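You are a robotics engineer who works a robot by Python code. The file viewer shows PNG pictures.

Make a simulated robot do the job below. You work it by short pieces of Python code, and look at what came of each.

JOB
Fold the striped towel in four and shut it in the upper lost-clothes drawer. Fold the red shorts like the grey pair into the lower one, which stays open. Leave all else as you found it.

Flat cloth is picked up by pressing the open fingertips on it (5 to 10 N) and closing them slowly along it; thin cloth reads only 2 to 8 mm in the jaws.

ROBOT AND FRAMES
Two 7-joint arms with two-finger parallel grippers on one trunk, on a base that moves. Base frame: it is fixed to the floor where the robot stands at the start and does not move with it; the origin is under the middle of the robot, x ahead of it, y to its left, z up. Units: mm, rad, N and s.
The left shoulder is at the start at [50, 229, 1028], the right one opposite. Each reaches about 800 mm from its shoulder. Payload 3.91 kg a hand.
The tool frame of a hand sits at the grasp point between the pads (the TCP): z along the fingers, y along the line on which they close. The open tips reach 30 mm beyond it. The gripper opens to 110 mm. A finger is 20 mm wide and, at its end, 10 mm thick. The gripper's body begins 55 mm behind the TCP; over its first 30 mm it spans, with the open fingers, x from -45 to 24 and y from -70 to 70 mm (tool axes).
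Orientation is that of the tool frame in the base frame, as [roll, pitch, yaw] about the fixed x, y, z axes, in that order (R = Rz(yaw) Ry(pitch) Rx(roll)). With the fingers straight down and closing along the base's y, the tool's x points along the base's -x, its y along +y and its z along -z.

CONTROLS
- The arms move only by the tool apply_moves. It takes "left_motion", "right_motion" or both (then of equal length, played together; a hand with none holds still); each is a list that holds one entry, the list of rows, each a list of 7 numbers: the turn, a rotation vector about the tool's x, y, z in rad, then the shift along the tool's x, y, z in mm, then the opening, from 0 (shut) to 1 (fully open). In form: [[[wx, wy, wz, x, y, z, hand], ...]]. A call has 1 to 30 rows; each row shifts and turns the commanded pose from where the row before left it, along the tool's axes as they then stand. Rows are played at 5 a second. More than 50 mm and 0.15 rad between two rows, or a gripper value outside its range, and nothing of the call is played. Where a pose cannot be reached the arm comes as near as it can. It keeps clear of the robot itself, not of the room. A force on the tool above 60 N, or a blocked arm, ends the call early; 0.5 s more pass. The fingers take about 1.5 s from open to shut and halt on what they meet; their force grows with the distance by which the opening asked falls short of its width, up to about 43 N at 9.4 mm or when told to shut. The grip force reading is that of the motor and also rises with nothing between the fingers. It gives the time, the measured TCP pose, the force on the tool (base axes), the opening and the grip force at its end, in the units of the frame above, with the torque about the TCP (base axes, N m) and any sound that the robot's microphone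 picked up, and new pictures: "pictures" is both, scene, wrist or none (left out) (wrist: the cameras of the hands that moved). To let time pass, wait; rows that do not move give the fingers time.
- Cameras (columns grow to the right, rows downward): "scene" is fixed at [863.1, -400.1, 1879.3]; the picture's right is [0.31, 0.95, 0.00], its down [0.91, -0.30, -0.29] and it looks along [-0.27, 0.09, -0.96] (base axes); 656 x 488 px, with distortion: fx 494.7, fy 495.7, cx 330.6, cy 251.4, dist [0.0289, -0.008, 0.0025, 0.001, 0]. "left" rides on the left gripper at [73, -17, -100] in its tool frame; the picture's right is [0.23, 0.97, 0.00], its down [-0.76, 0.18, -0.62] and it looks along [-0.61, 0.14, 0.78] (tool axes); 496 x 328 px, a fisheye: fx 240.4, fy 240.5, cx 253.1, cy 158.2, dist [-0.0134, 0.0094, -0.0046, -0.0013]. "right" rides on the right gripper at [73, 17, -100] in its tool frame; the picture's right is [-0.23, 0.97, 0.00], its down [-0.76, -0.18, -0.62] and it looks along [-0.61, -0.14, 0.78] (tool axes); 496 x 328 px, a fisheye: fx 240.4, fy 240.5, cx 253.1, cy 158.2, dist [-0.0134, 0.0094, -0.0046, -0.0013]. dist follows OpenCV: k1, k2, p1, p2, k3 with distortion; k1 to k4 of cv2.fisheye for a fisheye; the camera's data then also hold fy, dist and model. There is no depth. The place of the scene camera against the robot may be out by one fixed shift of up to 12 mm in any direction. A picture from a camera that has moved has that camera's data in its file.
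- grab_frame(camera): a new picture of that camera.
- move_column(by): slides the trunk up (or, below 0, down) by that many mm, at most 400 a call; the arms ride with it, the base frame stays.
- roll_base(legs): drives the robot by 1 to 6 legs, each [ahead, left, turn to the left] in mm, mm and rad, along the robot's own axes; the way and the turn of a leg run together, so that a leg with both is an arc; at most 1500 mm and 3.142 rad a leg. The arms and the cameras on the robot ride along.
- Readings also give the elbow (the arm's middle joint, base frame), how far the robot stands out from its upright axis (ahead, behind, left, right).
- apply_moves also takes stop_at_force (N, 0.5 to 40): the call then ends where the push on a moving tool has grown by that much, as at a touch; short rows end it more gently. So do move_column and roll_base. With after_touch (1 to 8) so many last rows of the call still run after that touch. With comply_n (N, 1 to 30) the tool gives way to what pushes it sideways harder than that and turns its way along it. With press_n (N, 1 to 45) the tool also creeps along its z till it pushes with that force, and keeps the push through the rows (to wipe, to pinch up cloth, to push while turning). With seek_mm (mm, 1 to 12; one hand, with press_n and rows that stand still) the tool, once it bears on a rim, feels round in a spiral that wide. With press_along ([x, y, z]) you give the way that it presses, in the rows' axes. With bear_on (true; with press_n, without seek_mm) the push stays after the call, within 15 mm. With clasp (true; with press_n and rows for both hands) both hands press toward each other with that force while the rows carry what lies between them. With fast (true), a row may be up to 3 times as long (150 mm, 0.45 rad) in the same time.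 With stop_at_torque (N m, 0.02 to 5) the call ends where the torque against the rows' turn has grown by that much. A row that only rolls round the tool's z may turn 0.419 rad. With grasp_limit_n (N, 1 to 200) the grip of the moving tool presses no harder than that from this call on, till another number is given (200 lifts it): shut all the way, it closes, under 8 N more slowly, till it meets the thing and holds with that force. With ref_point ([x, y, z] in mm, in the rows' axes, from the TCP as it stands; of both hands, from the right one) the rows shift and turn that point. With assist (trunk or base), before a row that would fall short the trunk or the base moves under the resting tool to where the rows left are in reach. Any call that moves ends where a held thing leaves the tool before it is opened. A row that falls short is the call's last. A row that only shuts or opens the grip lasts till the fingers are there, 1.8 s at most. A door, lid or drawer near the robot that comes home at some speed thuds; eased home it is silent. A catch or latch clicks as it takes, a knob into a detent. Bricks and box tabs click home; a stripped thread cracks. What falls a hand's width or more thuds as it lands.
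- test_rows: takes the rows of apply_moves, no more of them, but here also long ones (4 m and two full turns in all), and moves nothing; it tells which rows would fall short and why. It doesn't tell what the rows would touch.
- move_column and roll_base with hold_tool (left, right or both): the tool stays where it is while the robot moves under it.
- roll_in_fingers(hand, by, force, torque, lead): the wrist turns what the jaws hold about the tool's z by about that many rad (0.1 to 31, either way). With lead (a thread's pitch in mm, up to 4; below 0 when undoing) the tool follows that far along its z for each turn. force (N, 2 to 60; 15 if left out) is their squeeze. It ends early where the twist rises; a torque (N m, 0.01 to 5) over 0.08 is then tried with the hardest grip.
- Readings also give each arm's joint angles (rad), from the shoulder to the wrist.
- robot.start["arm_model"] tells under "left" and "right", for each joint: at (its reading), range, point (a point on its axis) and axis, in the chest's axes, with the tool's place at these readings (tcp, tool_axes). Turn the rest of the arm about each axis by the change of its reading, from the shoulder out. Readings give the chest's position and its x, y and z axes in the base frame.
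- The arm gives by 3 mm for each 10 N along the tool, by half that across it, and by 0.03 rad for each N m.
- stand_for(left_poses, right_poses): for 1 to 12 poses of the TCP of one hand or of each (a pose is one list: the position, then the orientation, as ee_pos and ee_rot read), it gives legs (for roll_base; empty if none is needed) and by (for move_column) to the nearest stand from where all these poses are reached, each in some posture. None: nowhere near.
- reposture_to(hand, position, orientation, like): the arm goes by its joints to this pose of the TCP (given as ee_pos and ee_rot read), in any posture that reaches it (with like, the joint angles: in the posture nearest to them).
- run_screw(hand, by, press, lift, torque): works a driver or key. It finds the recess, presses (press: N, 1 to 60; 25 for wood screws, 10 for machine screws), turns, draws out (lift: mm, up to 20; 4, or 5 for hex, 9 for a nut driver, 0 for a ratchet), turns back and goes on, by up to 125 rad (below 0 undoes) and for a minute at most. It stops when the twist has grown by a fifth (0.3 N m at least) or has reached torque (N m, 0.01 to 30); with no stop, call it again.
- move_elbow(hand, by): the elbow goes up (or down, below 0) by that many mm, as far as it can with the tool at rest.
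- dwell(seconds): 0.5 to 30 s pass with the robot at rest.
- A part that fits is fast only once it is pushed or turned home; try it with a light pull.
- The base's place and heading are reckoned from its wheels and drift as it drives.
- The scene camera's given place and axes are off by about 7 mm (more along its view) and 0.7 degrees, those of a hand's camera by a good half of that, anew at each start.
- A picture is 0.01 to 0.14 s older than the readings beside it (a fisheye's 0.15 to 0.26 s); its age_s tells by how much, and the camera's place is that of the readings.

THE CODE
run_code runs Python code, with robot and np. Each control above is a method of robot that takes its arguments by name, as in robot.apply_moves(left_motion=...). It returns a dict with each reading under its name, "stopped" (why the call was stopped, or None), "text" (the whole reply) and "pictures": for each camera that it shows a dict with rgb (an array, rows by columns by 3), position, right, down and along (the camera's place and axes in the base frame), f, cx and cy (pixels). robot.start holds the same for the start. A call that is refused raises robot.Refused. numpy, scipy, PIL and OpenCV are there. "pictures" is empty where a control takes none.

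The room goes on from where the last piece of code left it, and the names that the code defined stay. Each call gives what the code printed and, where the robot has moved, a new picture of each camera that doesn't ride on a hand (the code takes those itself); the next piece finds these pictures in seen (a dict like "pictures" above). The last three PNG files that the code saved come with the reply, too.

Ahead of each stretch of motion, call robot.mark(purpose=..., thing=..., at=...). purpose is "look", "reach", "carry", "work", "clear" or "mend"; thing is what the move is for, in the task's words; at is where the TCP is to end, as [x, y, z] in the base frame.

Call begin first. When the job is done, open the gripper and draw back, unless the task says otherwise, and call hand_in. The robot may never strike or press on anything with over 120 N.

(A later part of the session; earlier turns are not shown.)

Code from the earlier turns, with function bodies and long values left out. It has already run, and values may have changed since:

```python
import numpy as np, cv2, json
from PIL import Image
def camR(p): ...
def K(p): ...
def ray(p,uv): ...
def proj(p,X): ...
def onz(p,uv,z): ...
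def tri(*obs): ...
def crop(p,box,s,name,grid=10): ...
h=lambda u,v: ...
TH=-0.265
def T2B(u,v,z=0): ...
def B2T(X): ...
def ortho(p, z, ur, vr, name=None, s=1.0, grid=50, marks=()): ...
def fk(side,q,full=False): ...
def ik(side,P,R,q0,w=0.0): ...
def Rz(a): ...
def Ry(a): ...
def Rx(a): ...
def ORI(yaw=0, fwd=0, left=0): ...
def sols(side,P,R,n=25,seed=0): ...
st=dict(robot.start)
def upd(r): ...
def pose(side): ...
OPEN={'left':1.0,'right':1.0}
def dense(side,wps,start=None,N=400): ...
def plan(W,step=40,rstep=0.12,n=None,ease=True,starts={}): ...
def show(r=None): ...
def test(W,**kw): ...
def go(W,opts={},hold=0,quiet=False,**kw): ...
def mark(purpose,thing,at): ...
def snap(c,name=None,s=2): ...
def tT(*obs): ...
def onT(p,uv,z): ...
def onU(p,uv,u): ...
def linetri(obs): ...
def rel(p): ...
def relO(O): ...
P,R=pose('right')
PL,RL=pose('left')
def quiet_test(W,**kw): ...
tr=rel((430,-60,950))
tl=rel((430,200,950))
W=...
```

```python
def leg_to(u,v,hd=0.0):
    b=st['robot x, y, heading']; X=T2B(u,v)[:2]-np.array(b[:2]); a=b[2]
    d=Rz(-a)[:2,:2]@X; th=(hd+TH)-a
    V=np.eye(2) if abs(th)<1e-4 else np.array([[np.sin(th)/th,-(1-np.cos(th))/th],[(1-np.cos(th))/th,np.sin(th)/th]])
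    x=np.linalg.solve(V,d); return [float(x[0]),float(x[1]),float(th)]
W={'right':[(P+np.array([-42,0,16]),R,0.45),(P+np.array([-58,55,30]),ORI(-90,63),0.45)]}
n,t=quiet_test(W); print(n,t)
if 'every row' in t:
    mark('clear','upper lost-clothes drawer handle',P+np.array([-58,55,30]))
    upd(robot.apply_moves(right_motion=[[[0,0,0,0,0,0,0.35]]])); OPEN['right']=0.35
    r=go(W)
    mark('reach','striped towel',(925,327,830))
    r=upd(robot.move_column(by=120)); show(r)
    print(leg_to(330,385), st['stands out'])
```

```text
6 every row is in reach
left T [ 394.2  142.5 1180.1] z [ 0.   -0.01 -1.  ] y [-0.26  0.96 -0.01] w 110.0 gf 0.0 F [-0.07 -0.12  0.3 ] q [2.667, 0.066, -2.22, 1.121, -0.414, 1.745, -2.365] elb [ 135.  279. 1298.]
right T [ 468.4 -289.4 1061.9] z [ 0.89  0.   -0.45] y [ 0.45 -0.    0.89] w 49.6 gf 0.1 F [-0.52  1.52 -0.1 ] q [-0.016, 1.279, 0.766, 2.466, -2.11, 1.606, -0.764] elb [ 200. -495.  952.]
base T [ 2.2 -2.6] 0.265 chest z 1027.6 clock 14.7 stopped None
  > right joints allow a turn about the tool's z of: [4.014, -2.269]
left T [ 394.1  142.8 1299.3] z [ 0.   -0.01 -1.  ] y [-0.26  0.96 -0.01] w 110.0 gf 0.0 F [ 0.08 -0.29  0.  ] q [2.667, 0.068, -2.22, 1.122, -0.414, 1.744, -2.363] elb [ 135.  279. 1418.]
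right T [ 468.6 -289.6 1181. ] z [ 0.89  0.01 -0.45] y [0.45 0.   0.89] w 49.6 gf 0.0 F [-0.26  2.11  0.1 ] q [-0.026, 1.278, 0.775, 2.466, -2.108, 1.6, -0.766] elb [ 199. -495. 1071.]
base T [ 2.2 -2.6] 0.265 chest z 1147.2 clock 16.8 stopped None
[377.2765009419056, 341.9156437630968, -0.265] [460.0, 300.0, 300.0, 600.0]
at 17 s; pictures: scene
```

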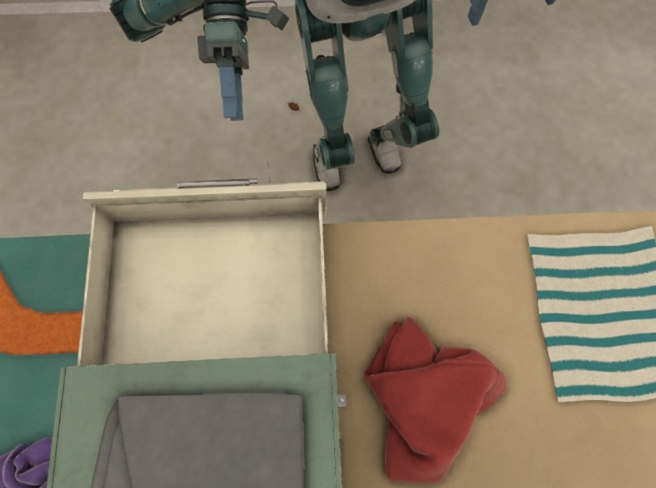

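```python
r=upd(robot.roll_base(legs=[leg_to(328,375)])); show(r)
L2=snap('left','a.png'); R4=snap('right','b.png')
ortho(L2,802,(500,1250),(-100,800),'c.png',s=1.2);
```

```text
left T [ 743.2  408.6 1299.7] z [ 0.   -0.01 -1.  ] y [ 0.    1.   -0.01] w 110.0 gf 0.0 F [-0.36 -0.2  -0.2 ] q [2.667, 0.066, -2.22, 1.121, -0.414, 1.745, -2.365] elb [ 529.  609. 1418.]
right T [ 699.8  -28.1 1181.8] z [ 0.86 -0.23 -0.45] y [ 0.44 -0.12  0.89] w 49.6 gf 0.1 F [0.15 2.11 0.  ] q [-0.024, 1.278, 0.778, 2.464, -2.107, 1.602, -0.768] elb [ 386. -154. 1071.]
base T [324.3 370.6] -0.006 chest z 1147.4 clock 20.5 stopped None
at 20 s; pictures: scene, a.png, b.png, c.png
```

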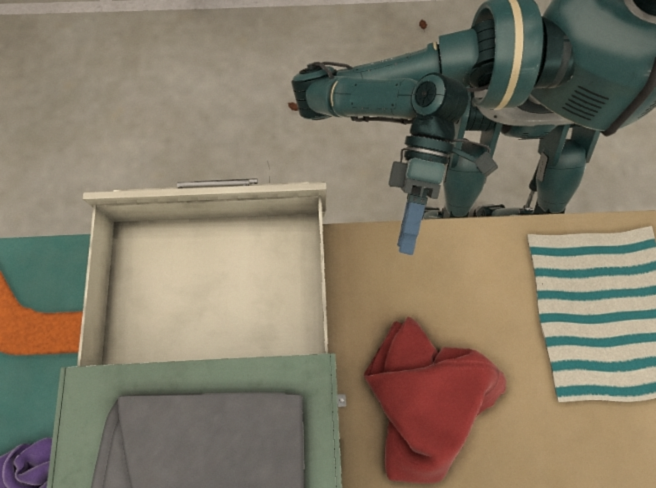

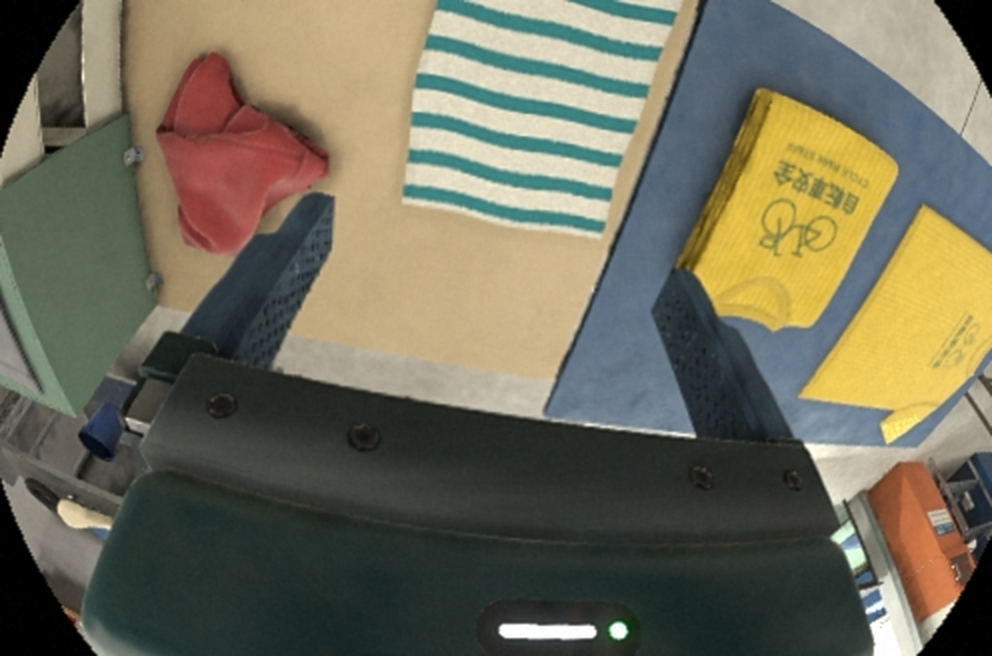

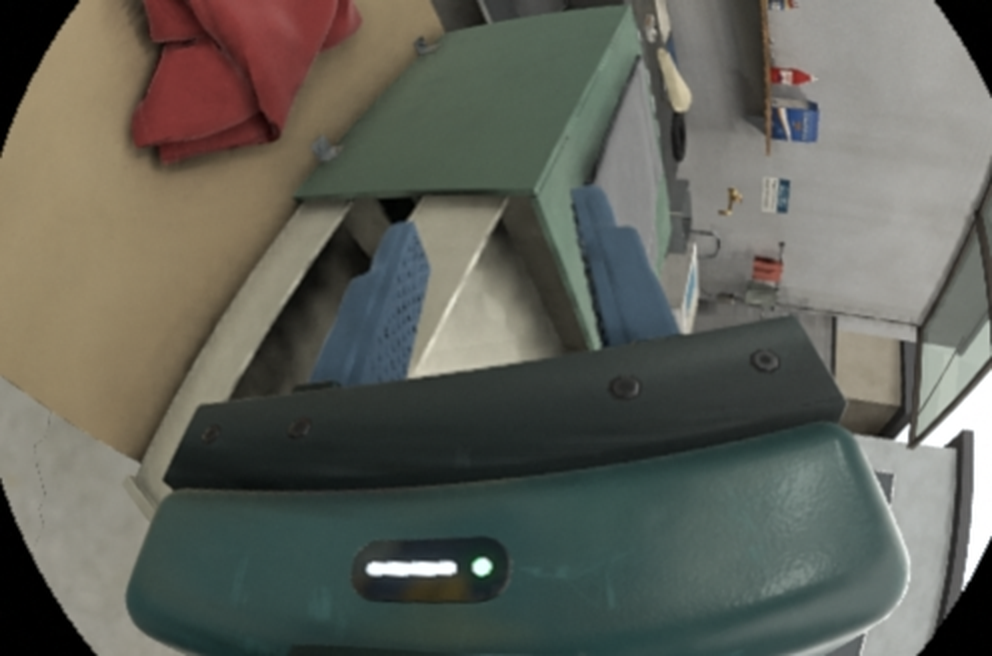

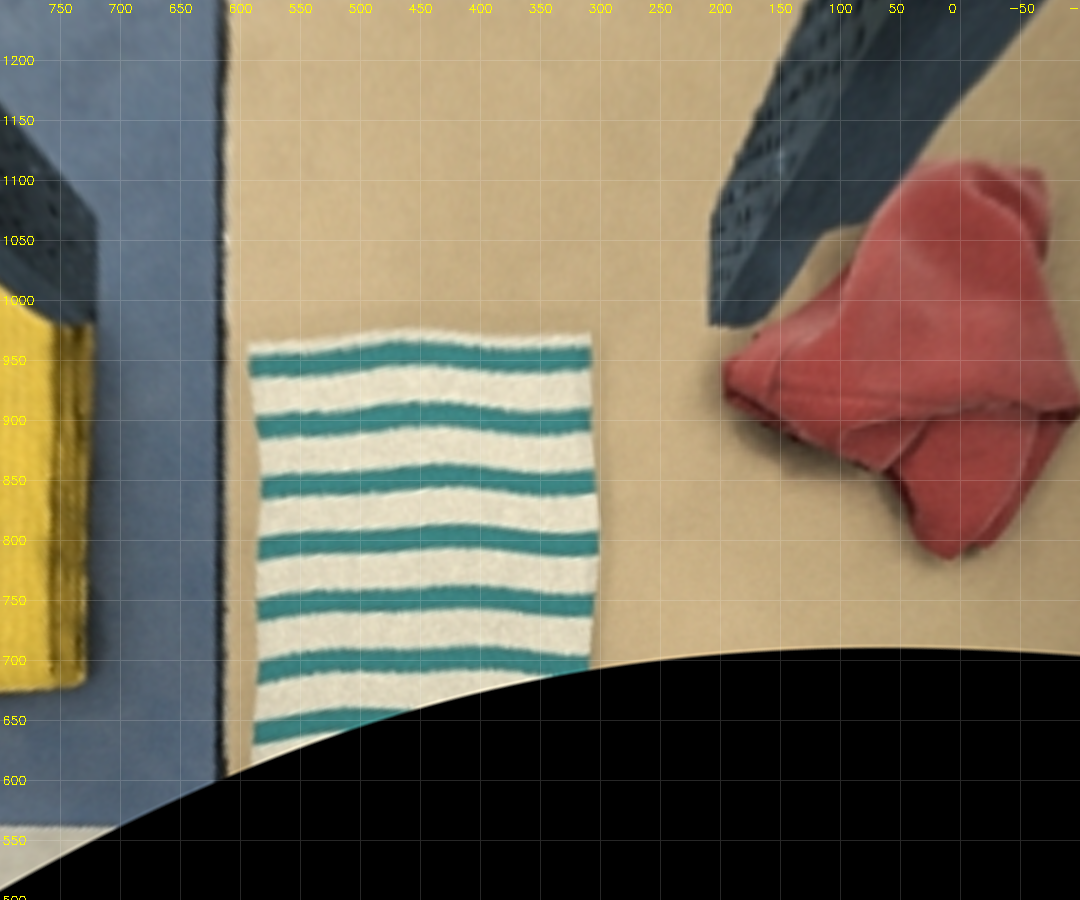

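```python
P,R=pose('right'); PL,RL=pose('left')
W={'right':[((820,160,1010),ORI(-90,35),0.45),((922,330,900),ORI(-90),0.45)],
   'left':[((850,505,1075),ORI(50),0.7),((922,569,900),ORI(90),0.45)]}
print(quiet_test(W))
W2={'right':W['right']+[((930,330,828),)],'left':W['left']+[((930,569,828),)]}
print(quiet_test(W2))
```

```text
(16, 'right hand would fall short: row 12, 13, 14, 15, 16 (row 12: joint 1, 2 at its end (1 is at the shoulder); short by 27.0 mm and 0.07 rad; another posture of the arm reaches the last pose; with assist the robot looks for a place from which the rows are in reach)')
(18, 'right hand would fall short: row 12, 13, 14, 15, 16, 17, 18 (row 12: joint 1, 2 at its end (1 is at the shoulder); short by 44.0 mm and 0.087 rad; another posture of the arm reaches the last pose; with assist the robot looks for a place from which the rows are in reach)')
at 20 s; pictures: scene
```

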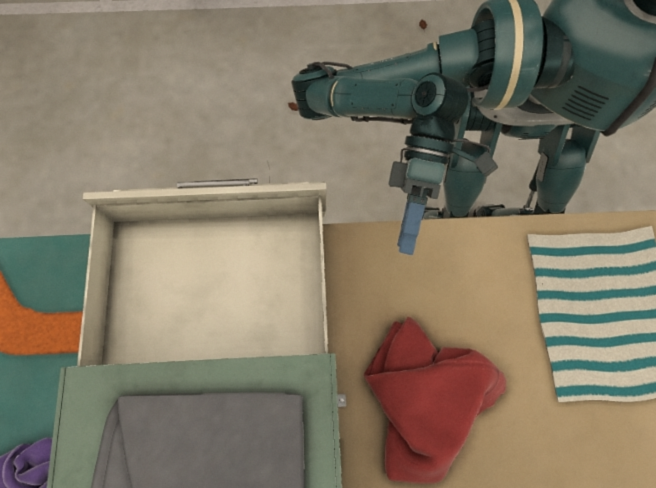

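```python
for mid,f in (((800,170,960),60),((790,150,930),50),((830,230,950),55),((760,120,960),60),((800,250,960),45)):
    W={'right':[(mid,ORI(-90,f),0.45),((922,330,900),ORI(-90),0.45),((930,330,828),)]}
    print(mid,f,quiet_test(W))
```

```text
(800, 170, 960) 60 (22, 'right hand would fall short: row 2, 3, 4, 5, 6 (row 2: joint 4 at its end (1 is at the shoulder); short by 24.0 mm and 0.017 rad; another posture of the arm reaches the last pose; with assist the robot looks for a place from which the rows are in reach)')
(790, 150, 930) 50 (21, 'right hand would fall short: row 2, 3, 4, 5 (row 2: joint 4 at its end (1 is at the shoulder); short by 22.0 mm and 0.017 rad; another posture of the arm reaches the last pose; with assist the robot looks for a place from which the rows are in reach)')
(830, 230, 950) 55 (23, 'right hand would fall short: row 2, 3, 4, 5 (row 2: joint 4 at its end (1 is at the shoulder); short by 20.0 mm and 0.017 rad; another posture of the arm reaches the last pose; with assist the robot looks for a place from which the rows are in reach)')
(760, 120, 960) 60 (21, 'right hand would fall short: row 2, 3, 4, 5, 6 (row 2: joint 4 at its end (1 is at the shoulder); short by 25.0 mm and 0.017 rad; another posture of the arm reaches the last pose; with assist the robot looks for a place from which the rows are in reach)')
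(800, 250, 960) 45 (21, 'right hand would fall short: row 2, 3, 4, 5 (row 2: joint 4 at its end (1 is at the shoulder); short by 30.0 mm and 0.017 rad; another posture of the arm reaches the last pose; with assist the robot looks for a place from which the rows are in reach)')
at 20 s; pictures: scene
```

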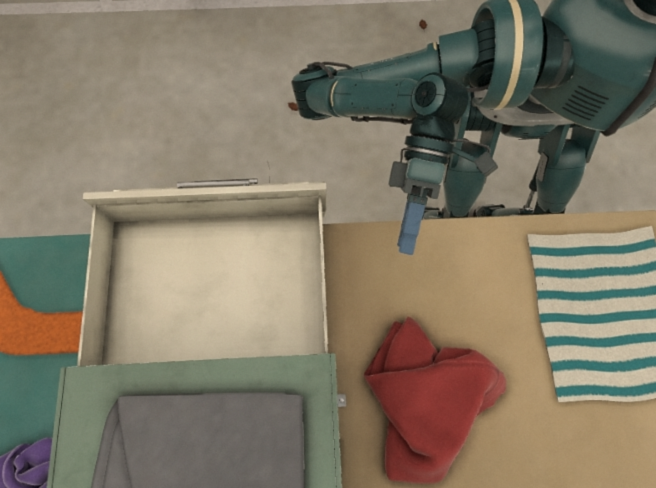

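```python
best=None
for a,mid,f in (((760,0,1070),(830,170,950),50),((780,20,1080),(850,190,950),52),((770,10,1060),(840,170,940),45)):
    W={'right':[(a,ORI(-95,58,-8),0.45),(mid,ORI(-90,f),0.45),((922,330,900),ORI(-90),0.45),((930,330,828),)],
       'left':[((780,440,1200),ORI(20),0.9),((840,500,1070),ORI(50),0.7),((922,569,900),ORI(90),0.45),((930,569,828),)]}
    n,t=quiet_test(W); print(a,mid,f,n,t)
    if best is None and 'every row' in t: best=W
```

```text
(760, 0, 1070) (830, 170, 950) 50 21 every row is in reach
(780, 20, 1080) (850, 190, 950) 52 22 right hand would fall short: row 13, 14, 15, 16, 17, 18, 19, 20, 21, 22 (row 13: joint 1, 2 at its end (1 is at the shoulder); short by 23.0 mm and 0.087 rad; another posture of the arm reaches the last pose; with assist the robot looks for a place from which the rows are in reach)
(770, 10, 1060) (840, 170, 940) 45 21 every row is in reach
at 20 s; pictures: scene
```

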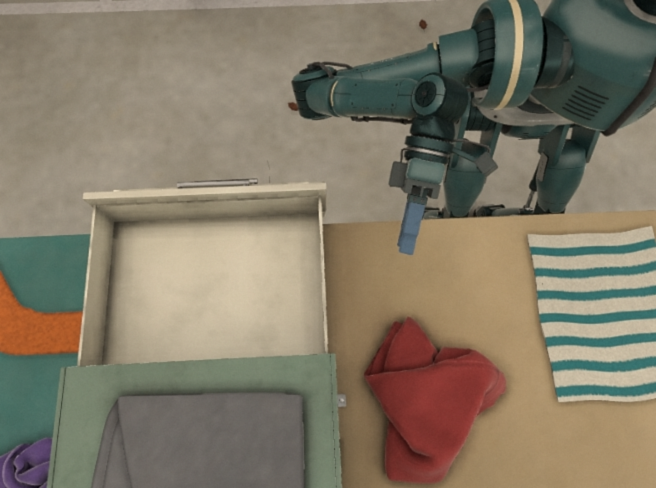

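```python
W={'right':[((765,5,1065),ORI(-95,58,-8),0.45),((835,170,945),ORI(-90,47),0.45),((925,330,885),ORI(-90),0.45)],
   'left':[((780,440,1200),ORI(20),0.9),((840,500,1070),ORI(50),0.7),((925,569,885),ORI(90),0.45)]}
n,t=quiet_test(W); print(n,t)
if 'every row' in t:
    r=go(W)
    L3=snap('left'); R5=snap('right')
    a=ortho(L3,802,(780,1050),(400,650),s=3,grid=25); b=ortho(R5,802,(780,1050),(250,500),s=3,grid=25)
    Image.fromarray(np.hstack([a,b])).save('a.png')
    Image.fromarray(np.hstack([L3['rgb'],R5['rgb']])).resize((1488,492),Image.LANCZOS).save('b.png')
```

```text
19 every row is in reach
left T [924.7 568.2 884.3] z [ 0.  0. -1.] y [-1. -0. -0.] w 51.0 gf 0.1 F [-0.43 -0.32  0.  ] q [1.712, 0.349, -2.183, 1.002, -1.127, 1.189, -1.042] elb [ 673.  695. 1179.]
right T [924.7 330.5 885.9] z [-0.    0.01 -1.  ] y [ 1. -0. -0.] w 49.6 gf 0.0 F [-0.02 -0.32  0.  ] q [1.213, -0.044, -0.913, 0.724, -2.307, 1.695, -0.976] elb [ 669.  175. 1051.]
base T [324.4 370.8] -0.006 chest z 1148.2 clock 24.8 stopped None
  > left joints allow a turn about the tool's z of: [1.92, -4.189]
  > right joints allow a turn about the tool's z of: [4.014, -2.094]
at 25 s; pictures: scene, a.png, b.png
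```

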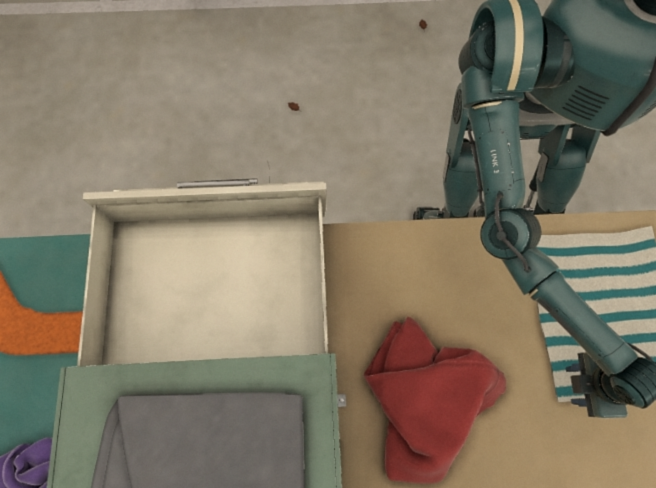

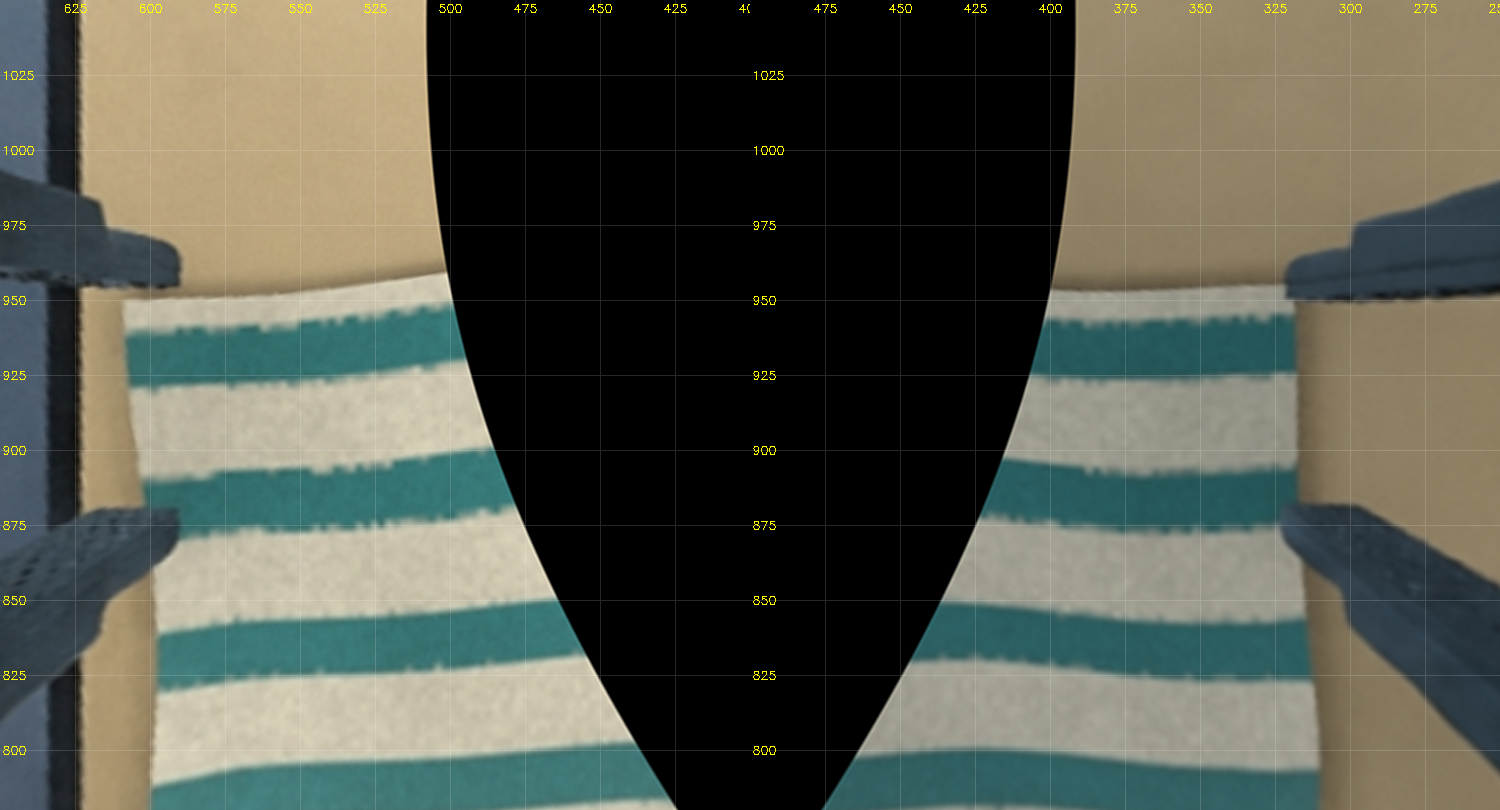

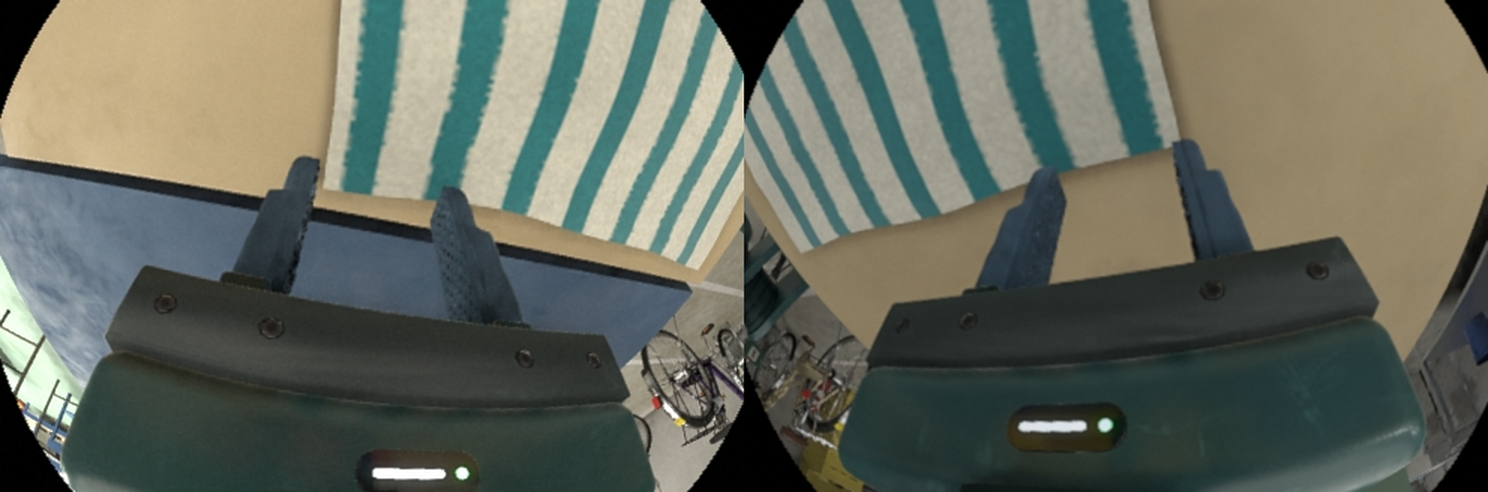

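```python
mark('reach','striped towel',(919,333.5,833))
r=go({'right':[((919,333.5,843),ORI(-90),0.45)],'left':[((914,579.5,843),ORI(90),0.45)]},step=20,quiet=True)
z=[[0,0,0,0,0,0,0.45]]*6
r=upd(robot.apply_moves(left_motion=[z],right_motion=[z],press_n=7)); show(r)
def both(name='b.png',s=1.5):
    l=snap('left'); r_=snap('right')
    im=Image.fromarray(np.hstack([l['rgb'],r_['rgb']])); im.resize((int(im.width*s),int(im.height*s)),Image.LANCZOS).save(name); return l,r_
L4,R6=both()
```

```text
left T [913.7 579.7 832.7] z [ 0.  0. -1.] y [-1. -0. -0.] w 48.1 gf 0.4 F [-1.39  0.14  6.  ] q [1.609, 0.384, -2.155, 1.016, -1.215, 1.115, -1.026] elb [ 671.  704. 1147.]
right T [918.8 334.  839.2] z [ 0. -0. -1.] y [1.   0.01 0.  ] w 49.6 gf 0.0 F [-0.61 -1.2   6.9 ] q [1.154, -0.059, -0.955, 0.681, -2.323, 1.602, -0.99] elb [ 662.  181. 1033.]
base T [324.5 370.8] -0.006 chest z 1147.2 clock 27.5 stopped None
  > left joints allow a turn about the tool's z of: [1.92, -4.014]
  > right joints allow a turn about the tool's z of: [4.014, -2.094]
at 28 s; pictures: scene, b.png
```

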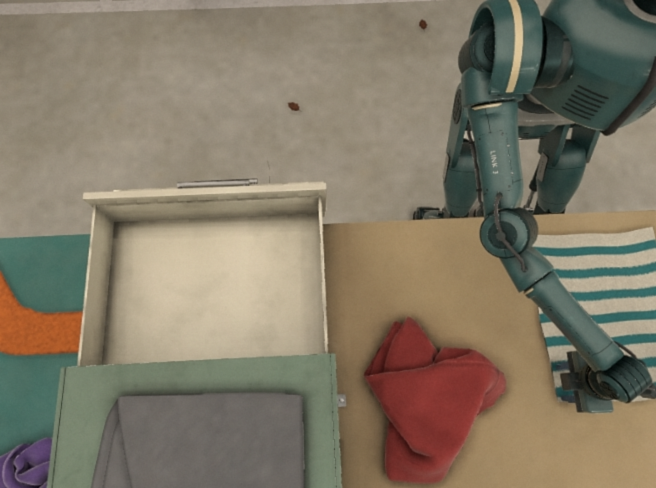

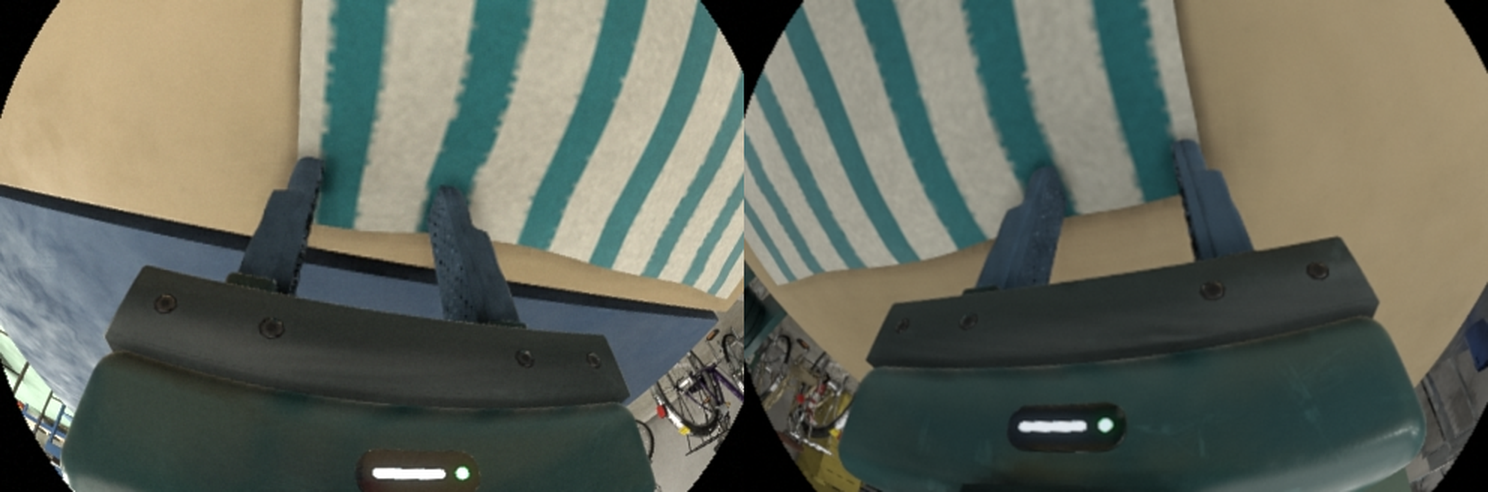

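```python
def pinch(sh,n=9,press=7,extra=2):
    # sh: side -> total shift of the TCP (table frame) while the fingers close
    M={}
    for s_,d in sh.items():
        P,R=pose(s_); dl=R.T@np.array(d,float)/n; g0=OPEN[s_]
        M[s_+'_motion']=[[[0,0,0,0,0,0,g0]]+[[0,0,0,float(dl[0]),float(dl[1]),0,float(g0*(1-(i+1)/n))] for i in range(n)]+[[0,0,0,0,0,0,0]]*extra]
        OPEN[s_]=0
    r=upd(robot.apply_moves(**M,press_n=press)); show(r); return r
mark('work','striped towel',(897,333.5,839))
pinch({'left':(-22,0,0),'right':(-22,0,0)})
L5,R7=both()
```

```text
left T [893.6 578.2 832.7] z [ 0.  0. -1.] y [-1. -0. -0.] w 4.6 gf 43.0 F [ 1.74 -1.08  5.4 ] q [1.644, 0.436, -2.175, 1.155, -1.25, 1.084, -0.944] elb [ 665.  719. 1157.]
right T [898.  334.7 838.9] z [ 0.01 -0.   -1.  ] y [1.   0.01 0.01] w 7.6 gf 5.8 F [0.87 0.24 8.5 ] q [1.089, 0.012, -0.963, 0.885, -2.321, 1.663, -0.899] elb [ 655.  158. 1013.]
base T [324.5 370.8] -0.006 chest z 1147.0 clock 30.2 stopped None
  > left joints allow a turn about the tool's z of: [2.094, -4.014]
  > right joints allow a turn about the tool's z of: [4.014, -2.094]
at 30 s; pictures: scene, b.png
```

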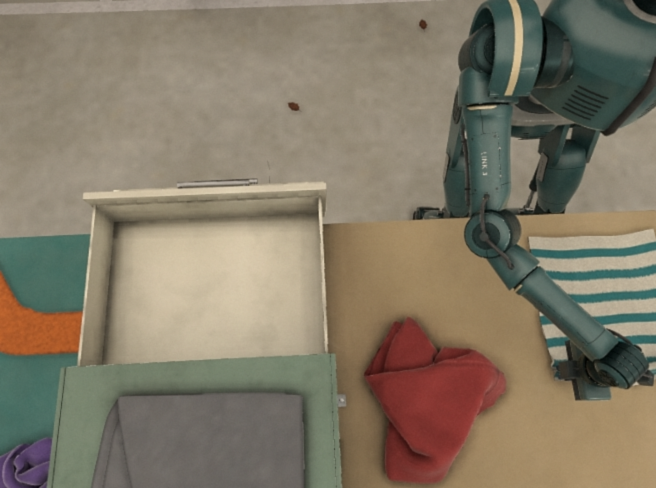

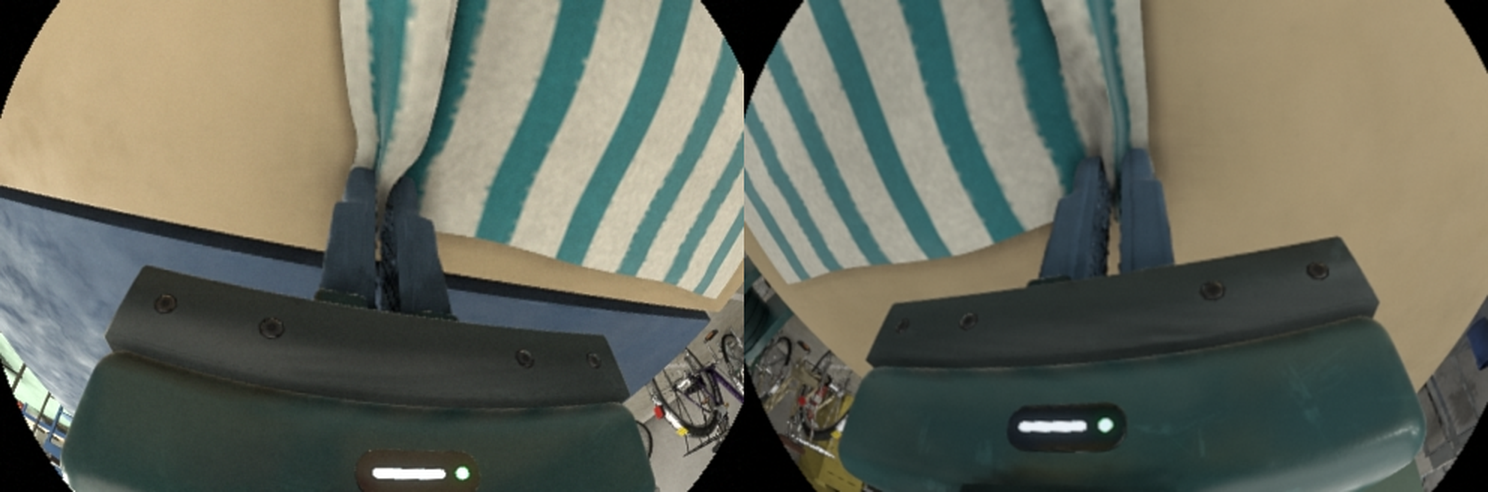

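```python
arc=[(888,35,1),(850,85,4),(780,106,8),(715,86,12),(668,48,15),(649,15,16)]
W={'right':[((u,333.5-3*i/5,839+dz),ORI(-90,f),0) for i,(u,dz,f) in enumerate(arc)],
   'left':[((u-5,578.5-3*i/5,833+dz),ORI(90,f),0) for i,(u,dz,f) in enumerate(arc)]}
n,t=quiet_test(W,step=22); print(n,t)
if 'every row' in t:
    r=upd(robot.apply_moves(left_motion=[[[0]*7]],right_motion=[[[0]*7]])); print(st['left_grip_width'],st['left_grip_force'],st['right_grip_width'],st['right_grip_force'])
    if st['right_grip_force']>20 and st['right_grip_width']>1.5:
        mark('work','striped towel',(649,330.5,854))
        r=go(W,step=22)
    L6,R8=both()
```

```text
19 every row is in reach
4.6 42.6 7.6 5.7
at 31 s; pictures: scene, b.png
```

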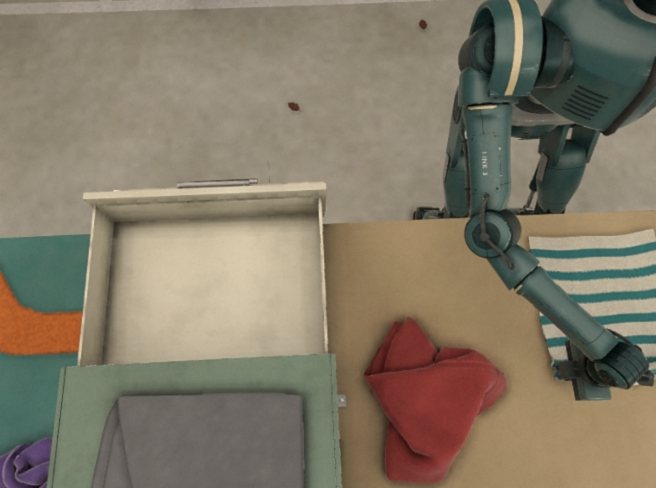

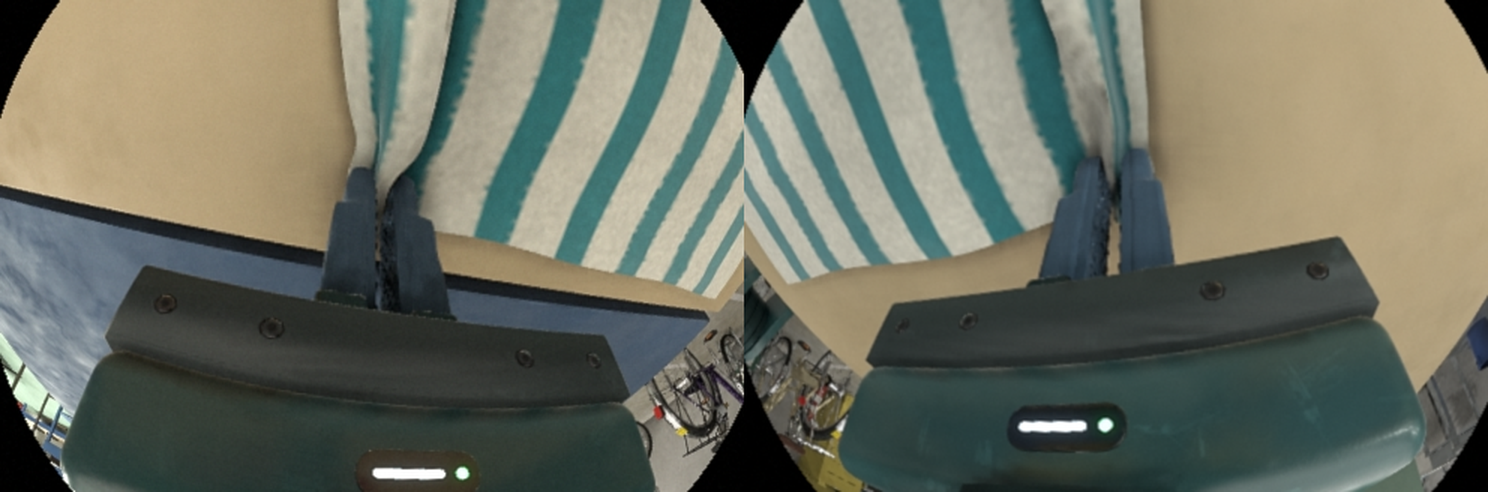

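```python
r=upd(robot.apply_moves(right_motion=[[[0]*7]*2],grasp_limit_n=200)); print(st['right_grip_width'],st['right_grip_force'],st['clock'])
if st['right_grip_force']<20:
    mark('mend','striped towel',(898,334.7,839))
    r=upd(robot.apply_moves(right_motion=[[[0,0,0,0,0,0,0.12],[0]*7,[0]*7]])); print(st['right_grip_width'],st['right_grip_force'],st['clock'])
show(r)
L6,R8=both()
```

```text
7.6 5.9 31.0
4.8 11.8 38.2
left T [893.5 578.3 832.6] z [ 0. -0. -1.] y [-1.  0. -0.] w 4.6 gf 43.2 F [ 0.47 -0.6   6.5 ] q [1.644, 0.438, -2.173, 1.159, -1.251, 1.08, -0.949] elb [ 664.  720. 1157.]
right T [898.  335.3 840.1] z [ 0.01  0.   -1.  ] y [1.   0.01 0.01] w 4.8 gf 11.8 F [0.11 0.75 1.3 ] q [1.091, 0.012, -0.963, 0.888, -2.32, 1.663, -0.899] elb [ 655.  158. 1014.]
base T [324.5 370.8] -0.006 chest z 1146.9 clock 38.2 stopped None
  > right joints allow a turn about the tool's z of: [4.014, -2.094]
at 38 s; pictures: scene, b.png
```

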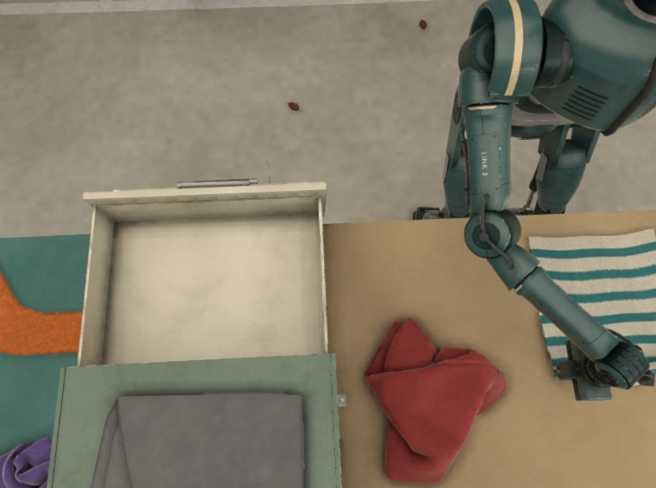

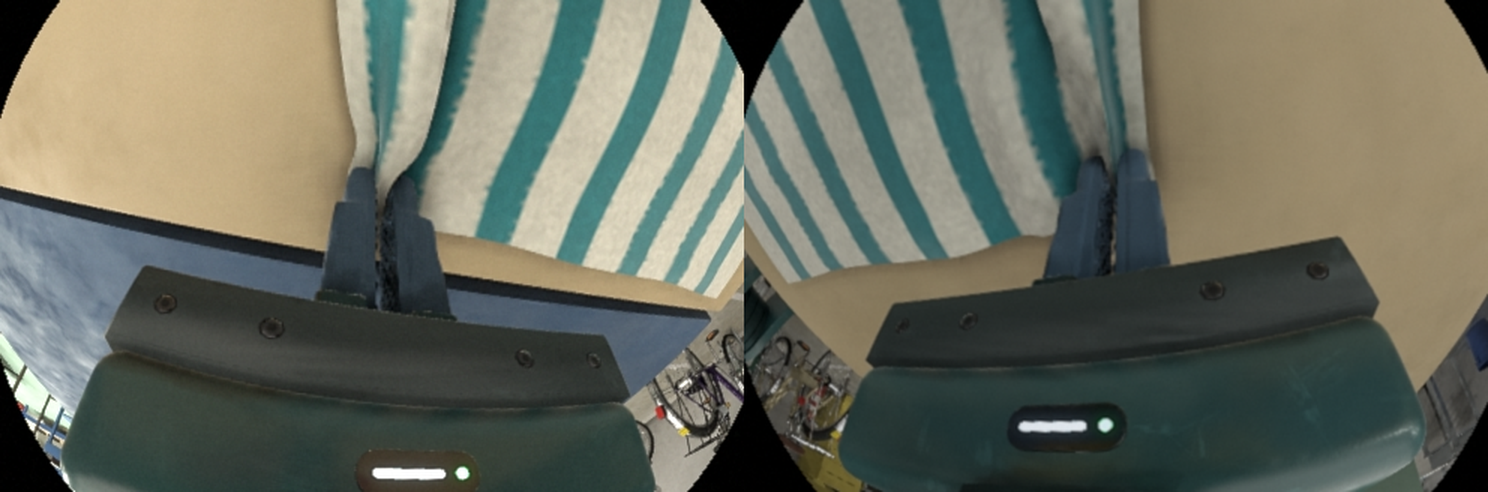

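```python
mark('work','striped towel',(649,330.5,854))
r=go(W,step=22)
L6,R8=both()
a=ortho(L6,808,(520,850),(430,680),s=2.5,grid=25); b=ortho(R8,808,(520,850),(230,480),s=2.5,grid=25)
Image.fromarray(np.hstack([a,b])).save('a.png')
```

```text
left T [642.4 576.  844.9] z [ 0.27 -0.   -0.96] y [-0.96 -0.   -0.27] w 4.6 gf 43.1 F [ 0.17 -0.99  0.7 ] q [1.644, 0.967, -2.204, 2.436, -2.293, 1.185, 0.093] elb [ 567.  850. 1150.]
right T [648.4 329.8 848.8] z [ 0.27 -0.   -0.96] y [ 0.96 -0.    0.27] w 4.7 gf 10.9 F [-0.31  1.16  1.5 ] q [1.082, 0.44, -1.566, 2.204, -2.321, 1.71, 0.136] elb [ 630.   32. 1012.]
base T [324.4 370.8] -0.006 chest z 1148.2 clock 42.5 stopped None
  > left joints allow a turn about the tool's z of: [3.316, -3.142]
  > right joints allow a turn about the tool's z of: [3.142, -3.84]
at 42 s; pictures: scene, b.png, a.png
```

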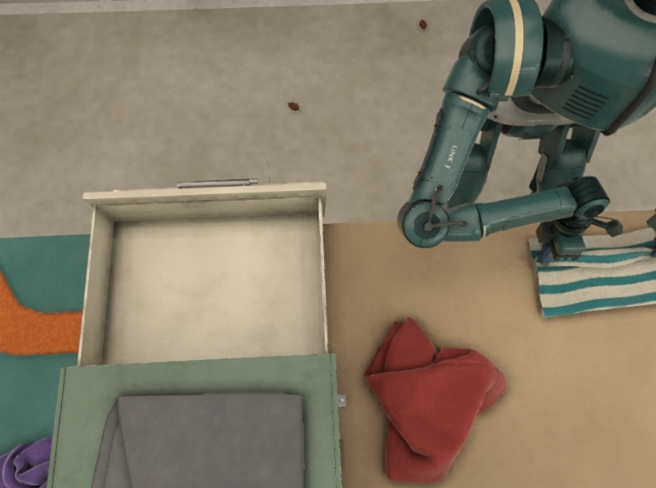

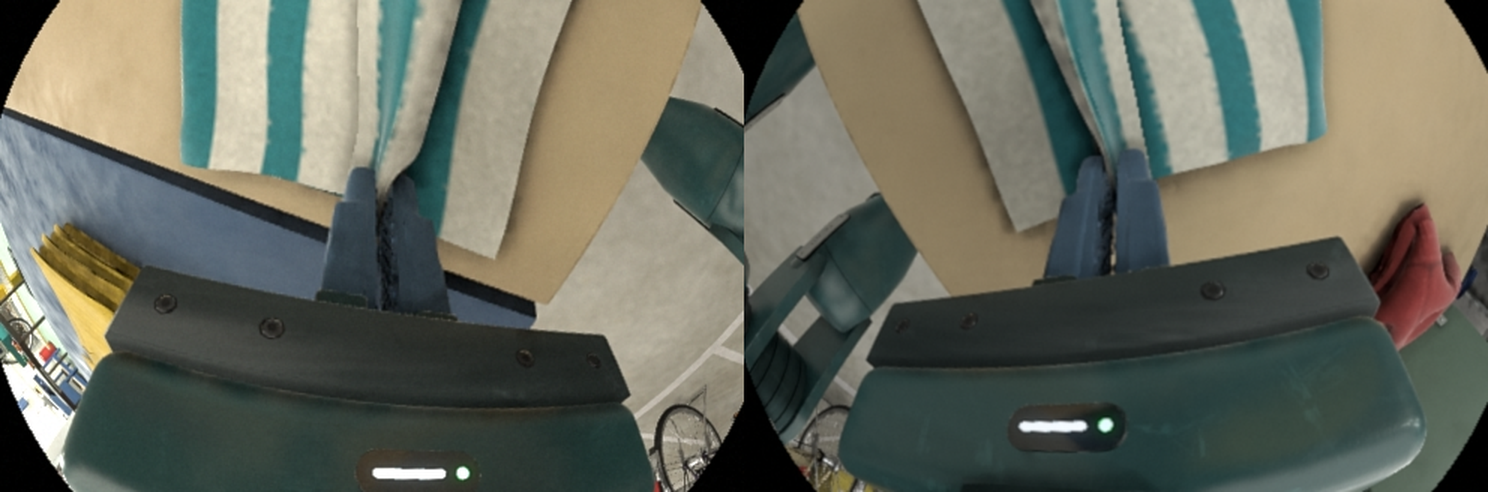

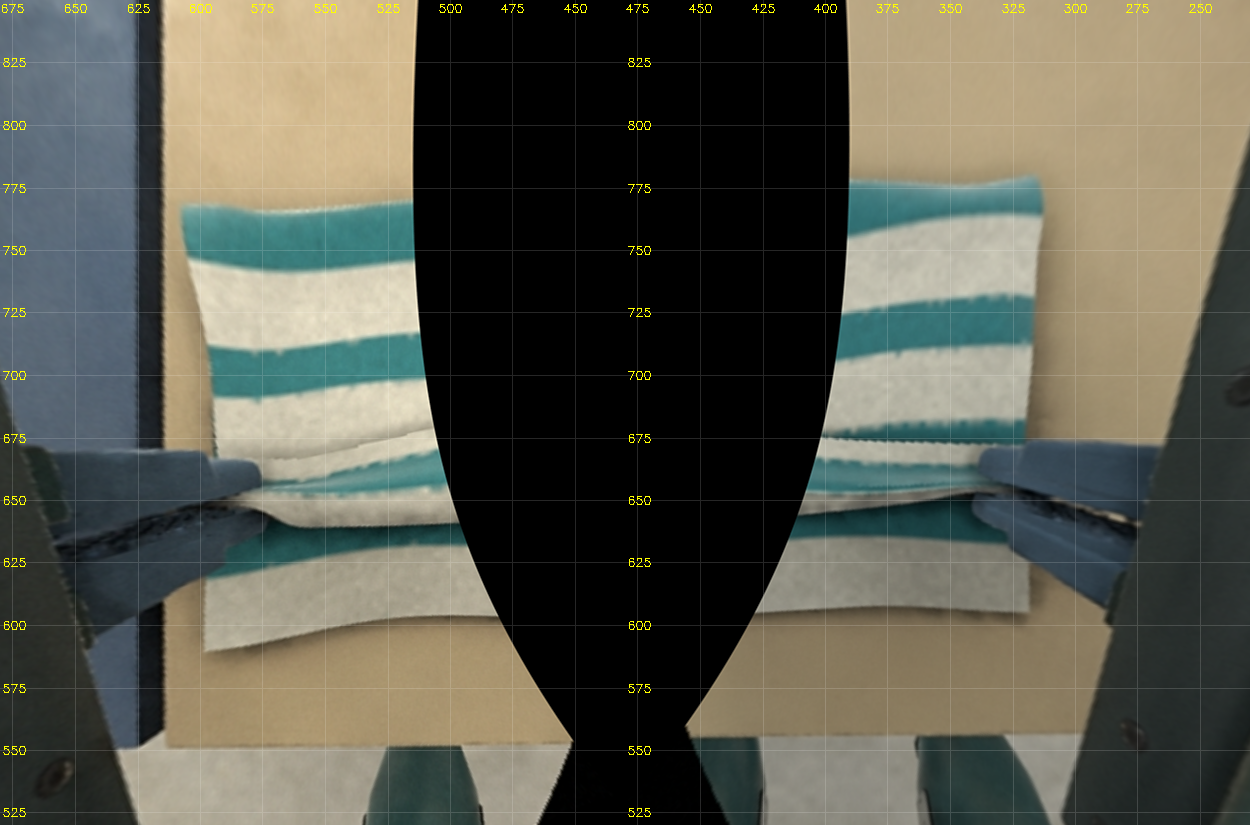

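```python
P,R=pose('right'); PL,RL=pose('left')
W={'right':[(P+[-3,0,7],ORI(-90,11),0.45),(P+[-3,0,25],ORI(-90,6),0.5),(P+[15,-10,85],ORI(-90,0),0.5)],
   'left':[(PL+[-3,0,7],ORI(90,11),0.45),(PL+[-3,0,25],ORI(90,6),0.5),(PL+[15,0,85],ORI(90,0),0.5)]}
n,t=quiet_test(W,step=22); print(n,t)
if 'every row' in t:
    mark('clear','striped towel',P+[15,-10,85])
    r=go(W,step=22)
L7,R9=both()
a=ortho(L7,808,(520,850),(430,680),s=2.5,grid=25); b=ortho(R9,808,(520,850),(230,480),s=2.5,grid=25)
Image.fromarray(np.hstack([a,b])).save('a.png')
```

```text
9 every row is in reach
left T [656.9 575.6 930.3] z [ 0.  0. -1.] y [-1.    0.01 -0.  ] w 55.1 gf 0.1 F [ 0.2  -0.36  0.2 ] q [1.904, 0.965, -2.049, 2.313, -1.571, 1.299, -0.269] elb [ 561.  849. 1201.]
right T [662.8 319.7 933.9] z [ 0.  0. -1.] y [ 1. -0.  0.] w 54.8 gf 0.0 F [-0.1  -0.03  0.1 ] q [1.323, 0.473, -1.405, 2.108, -1.74, 1.723, 0.031] elb [ 651.   22. 1081.]
base T [324.5 370.8] -0.006 chest z 1147.5 clock 44.6 stopped None
  > left joints allow a turn about the tool's z of: [2.618, -3.142]
  > right joints allow a turn about the tool's z of: [2.967, -2.967]
at 45 s; pictures: scene, b.png, a.png
```

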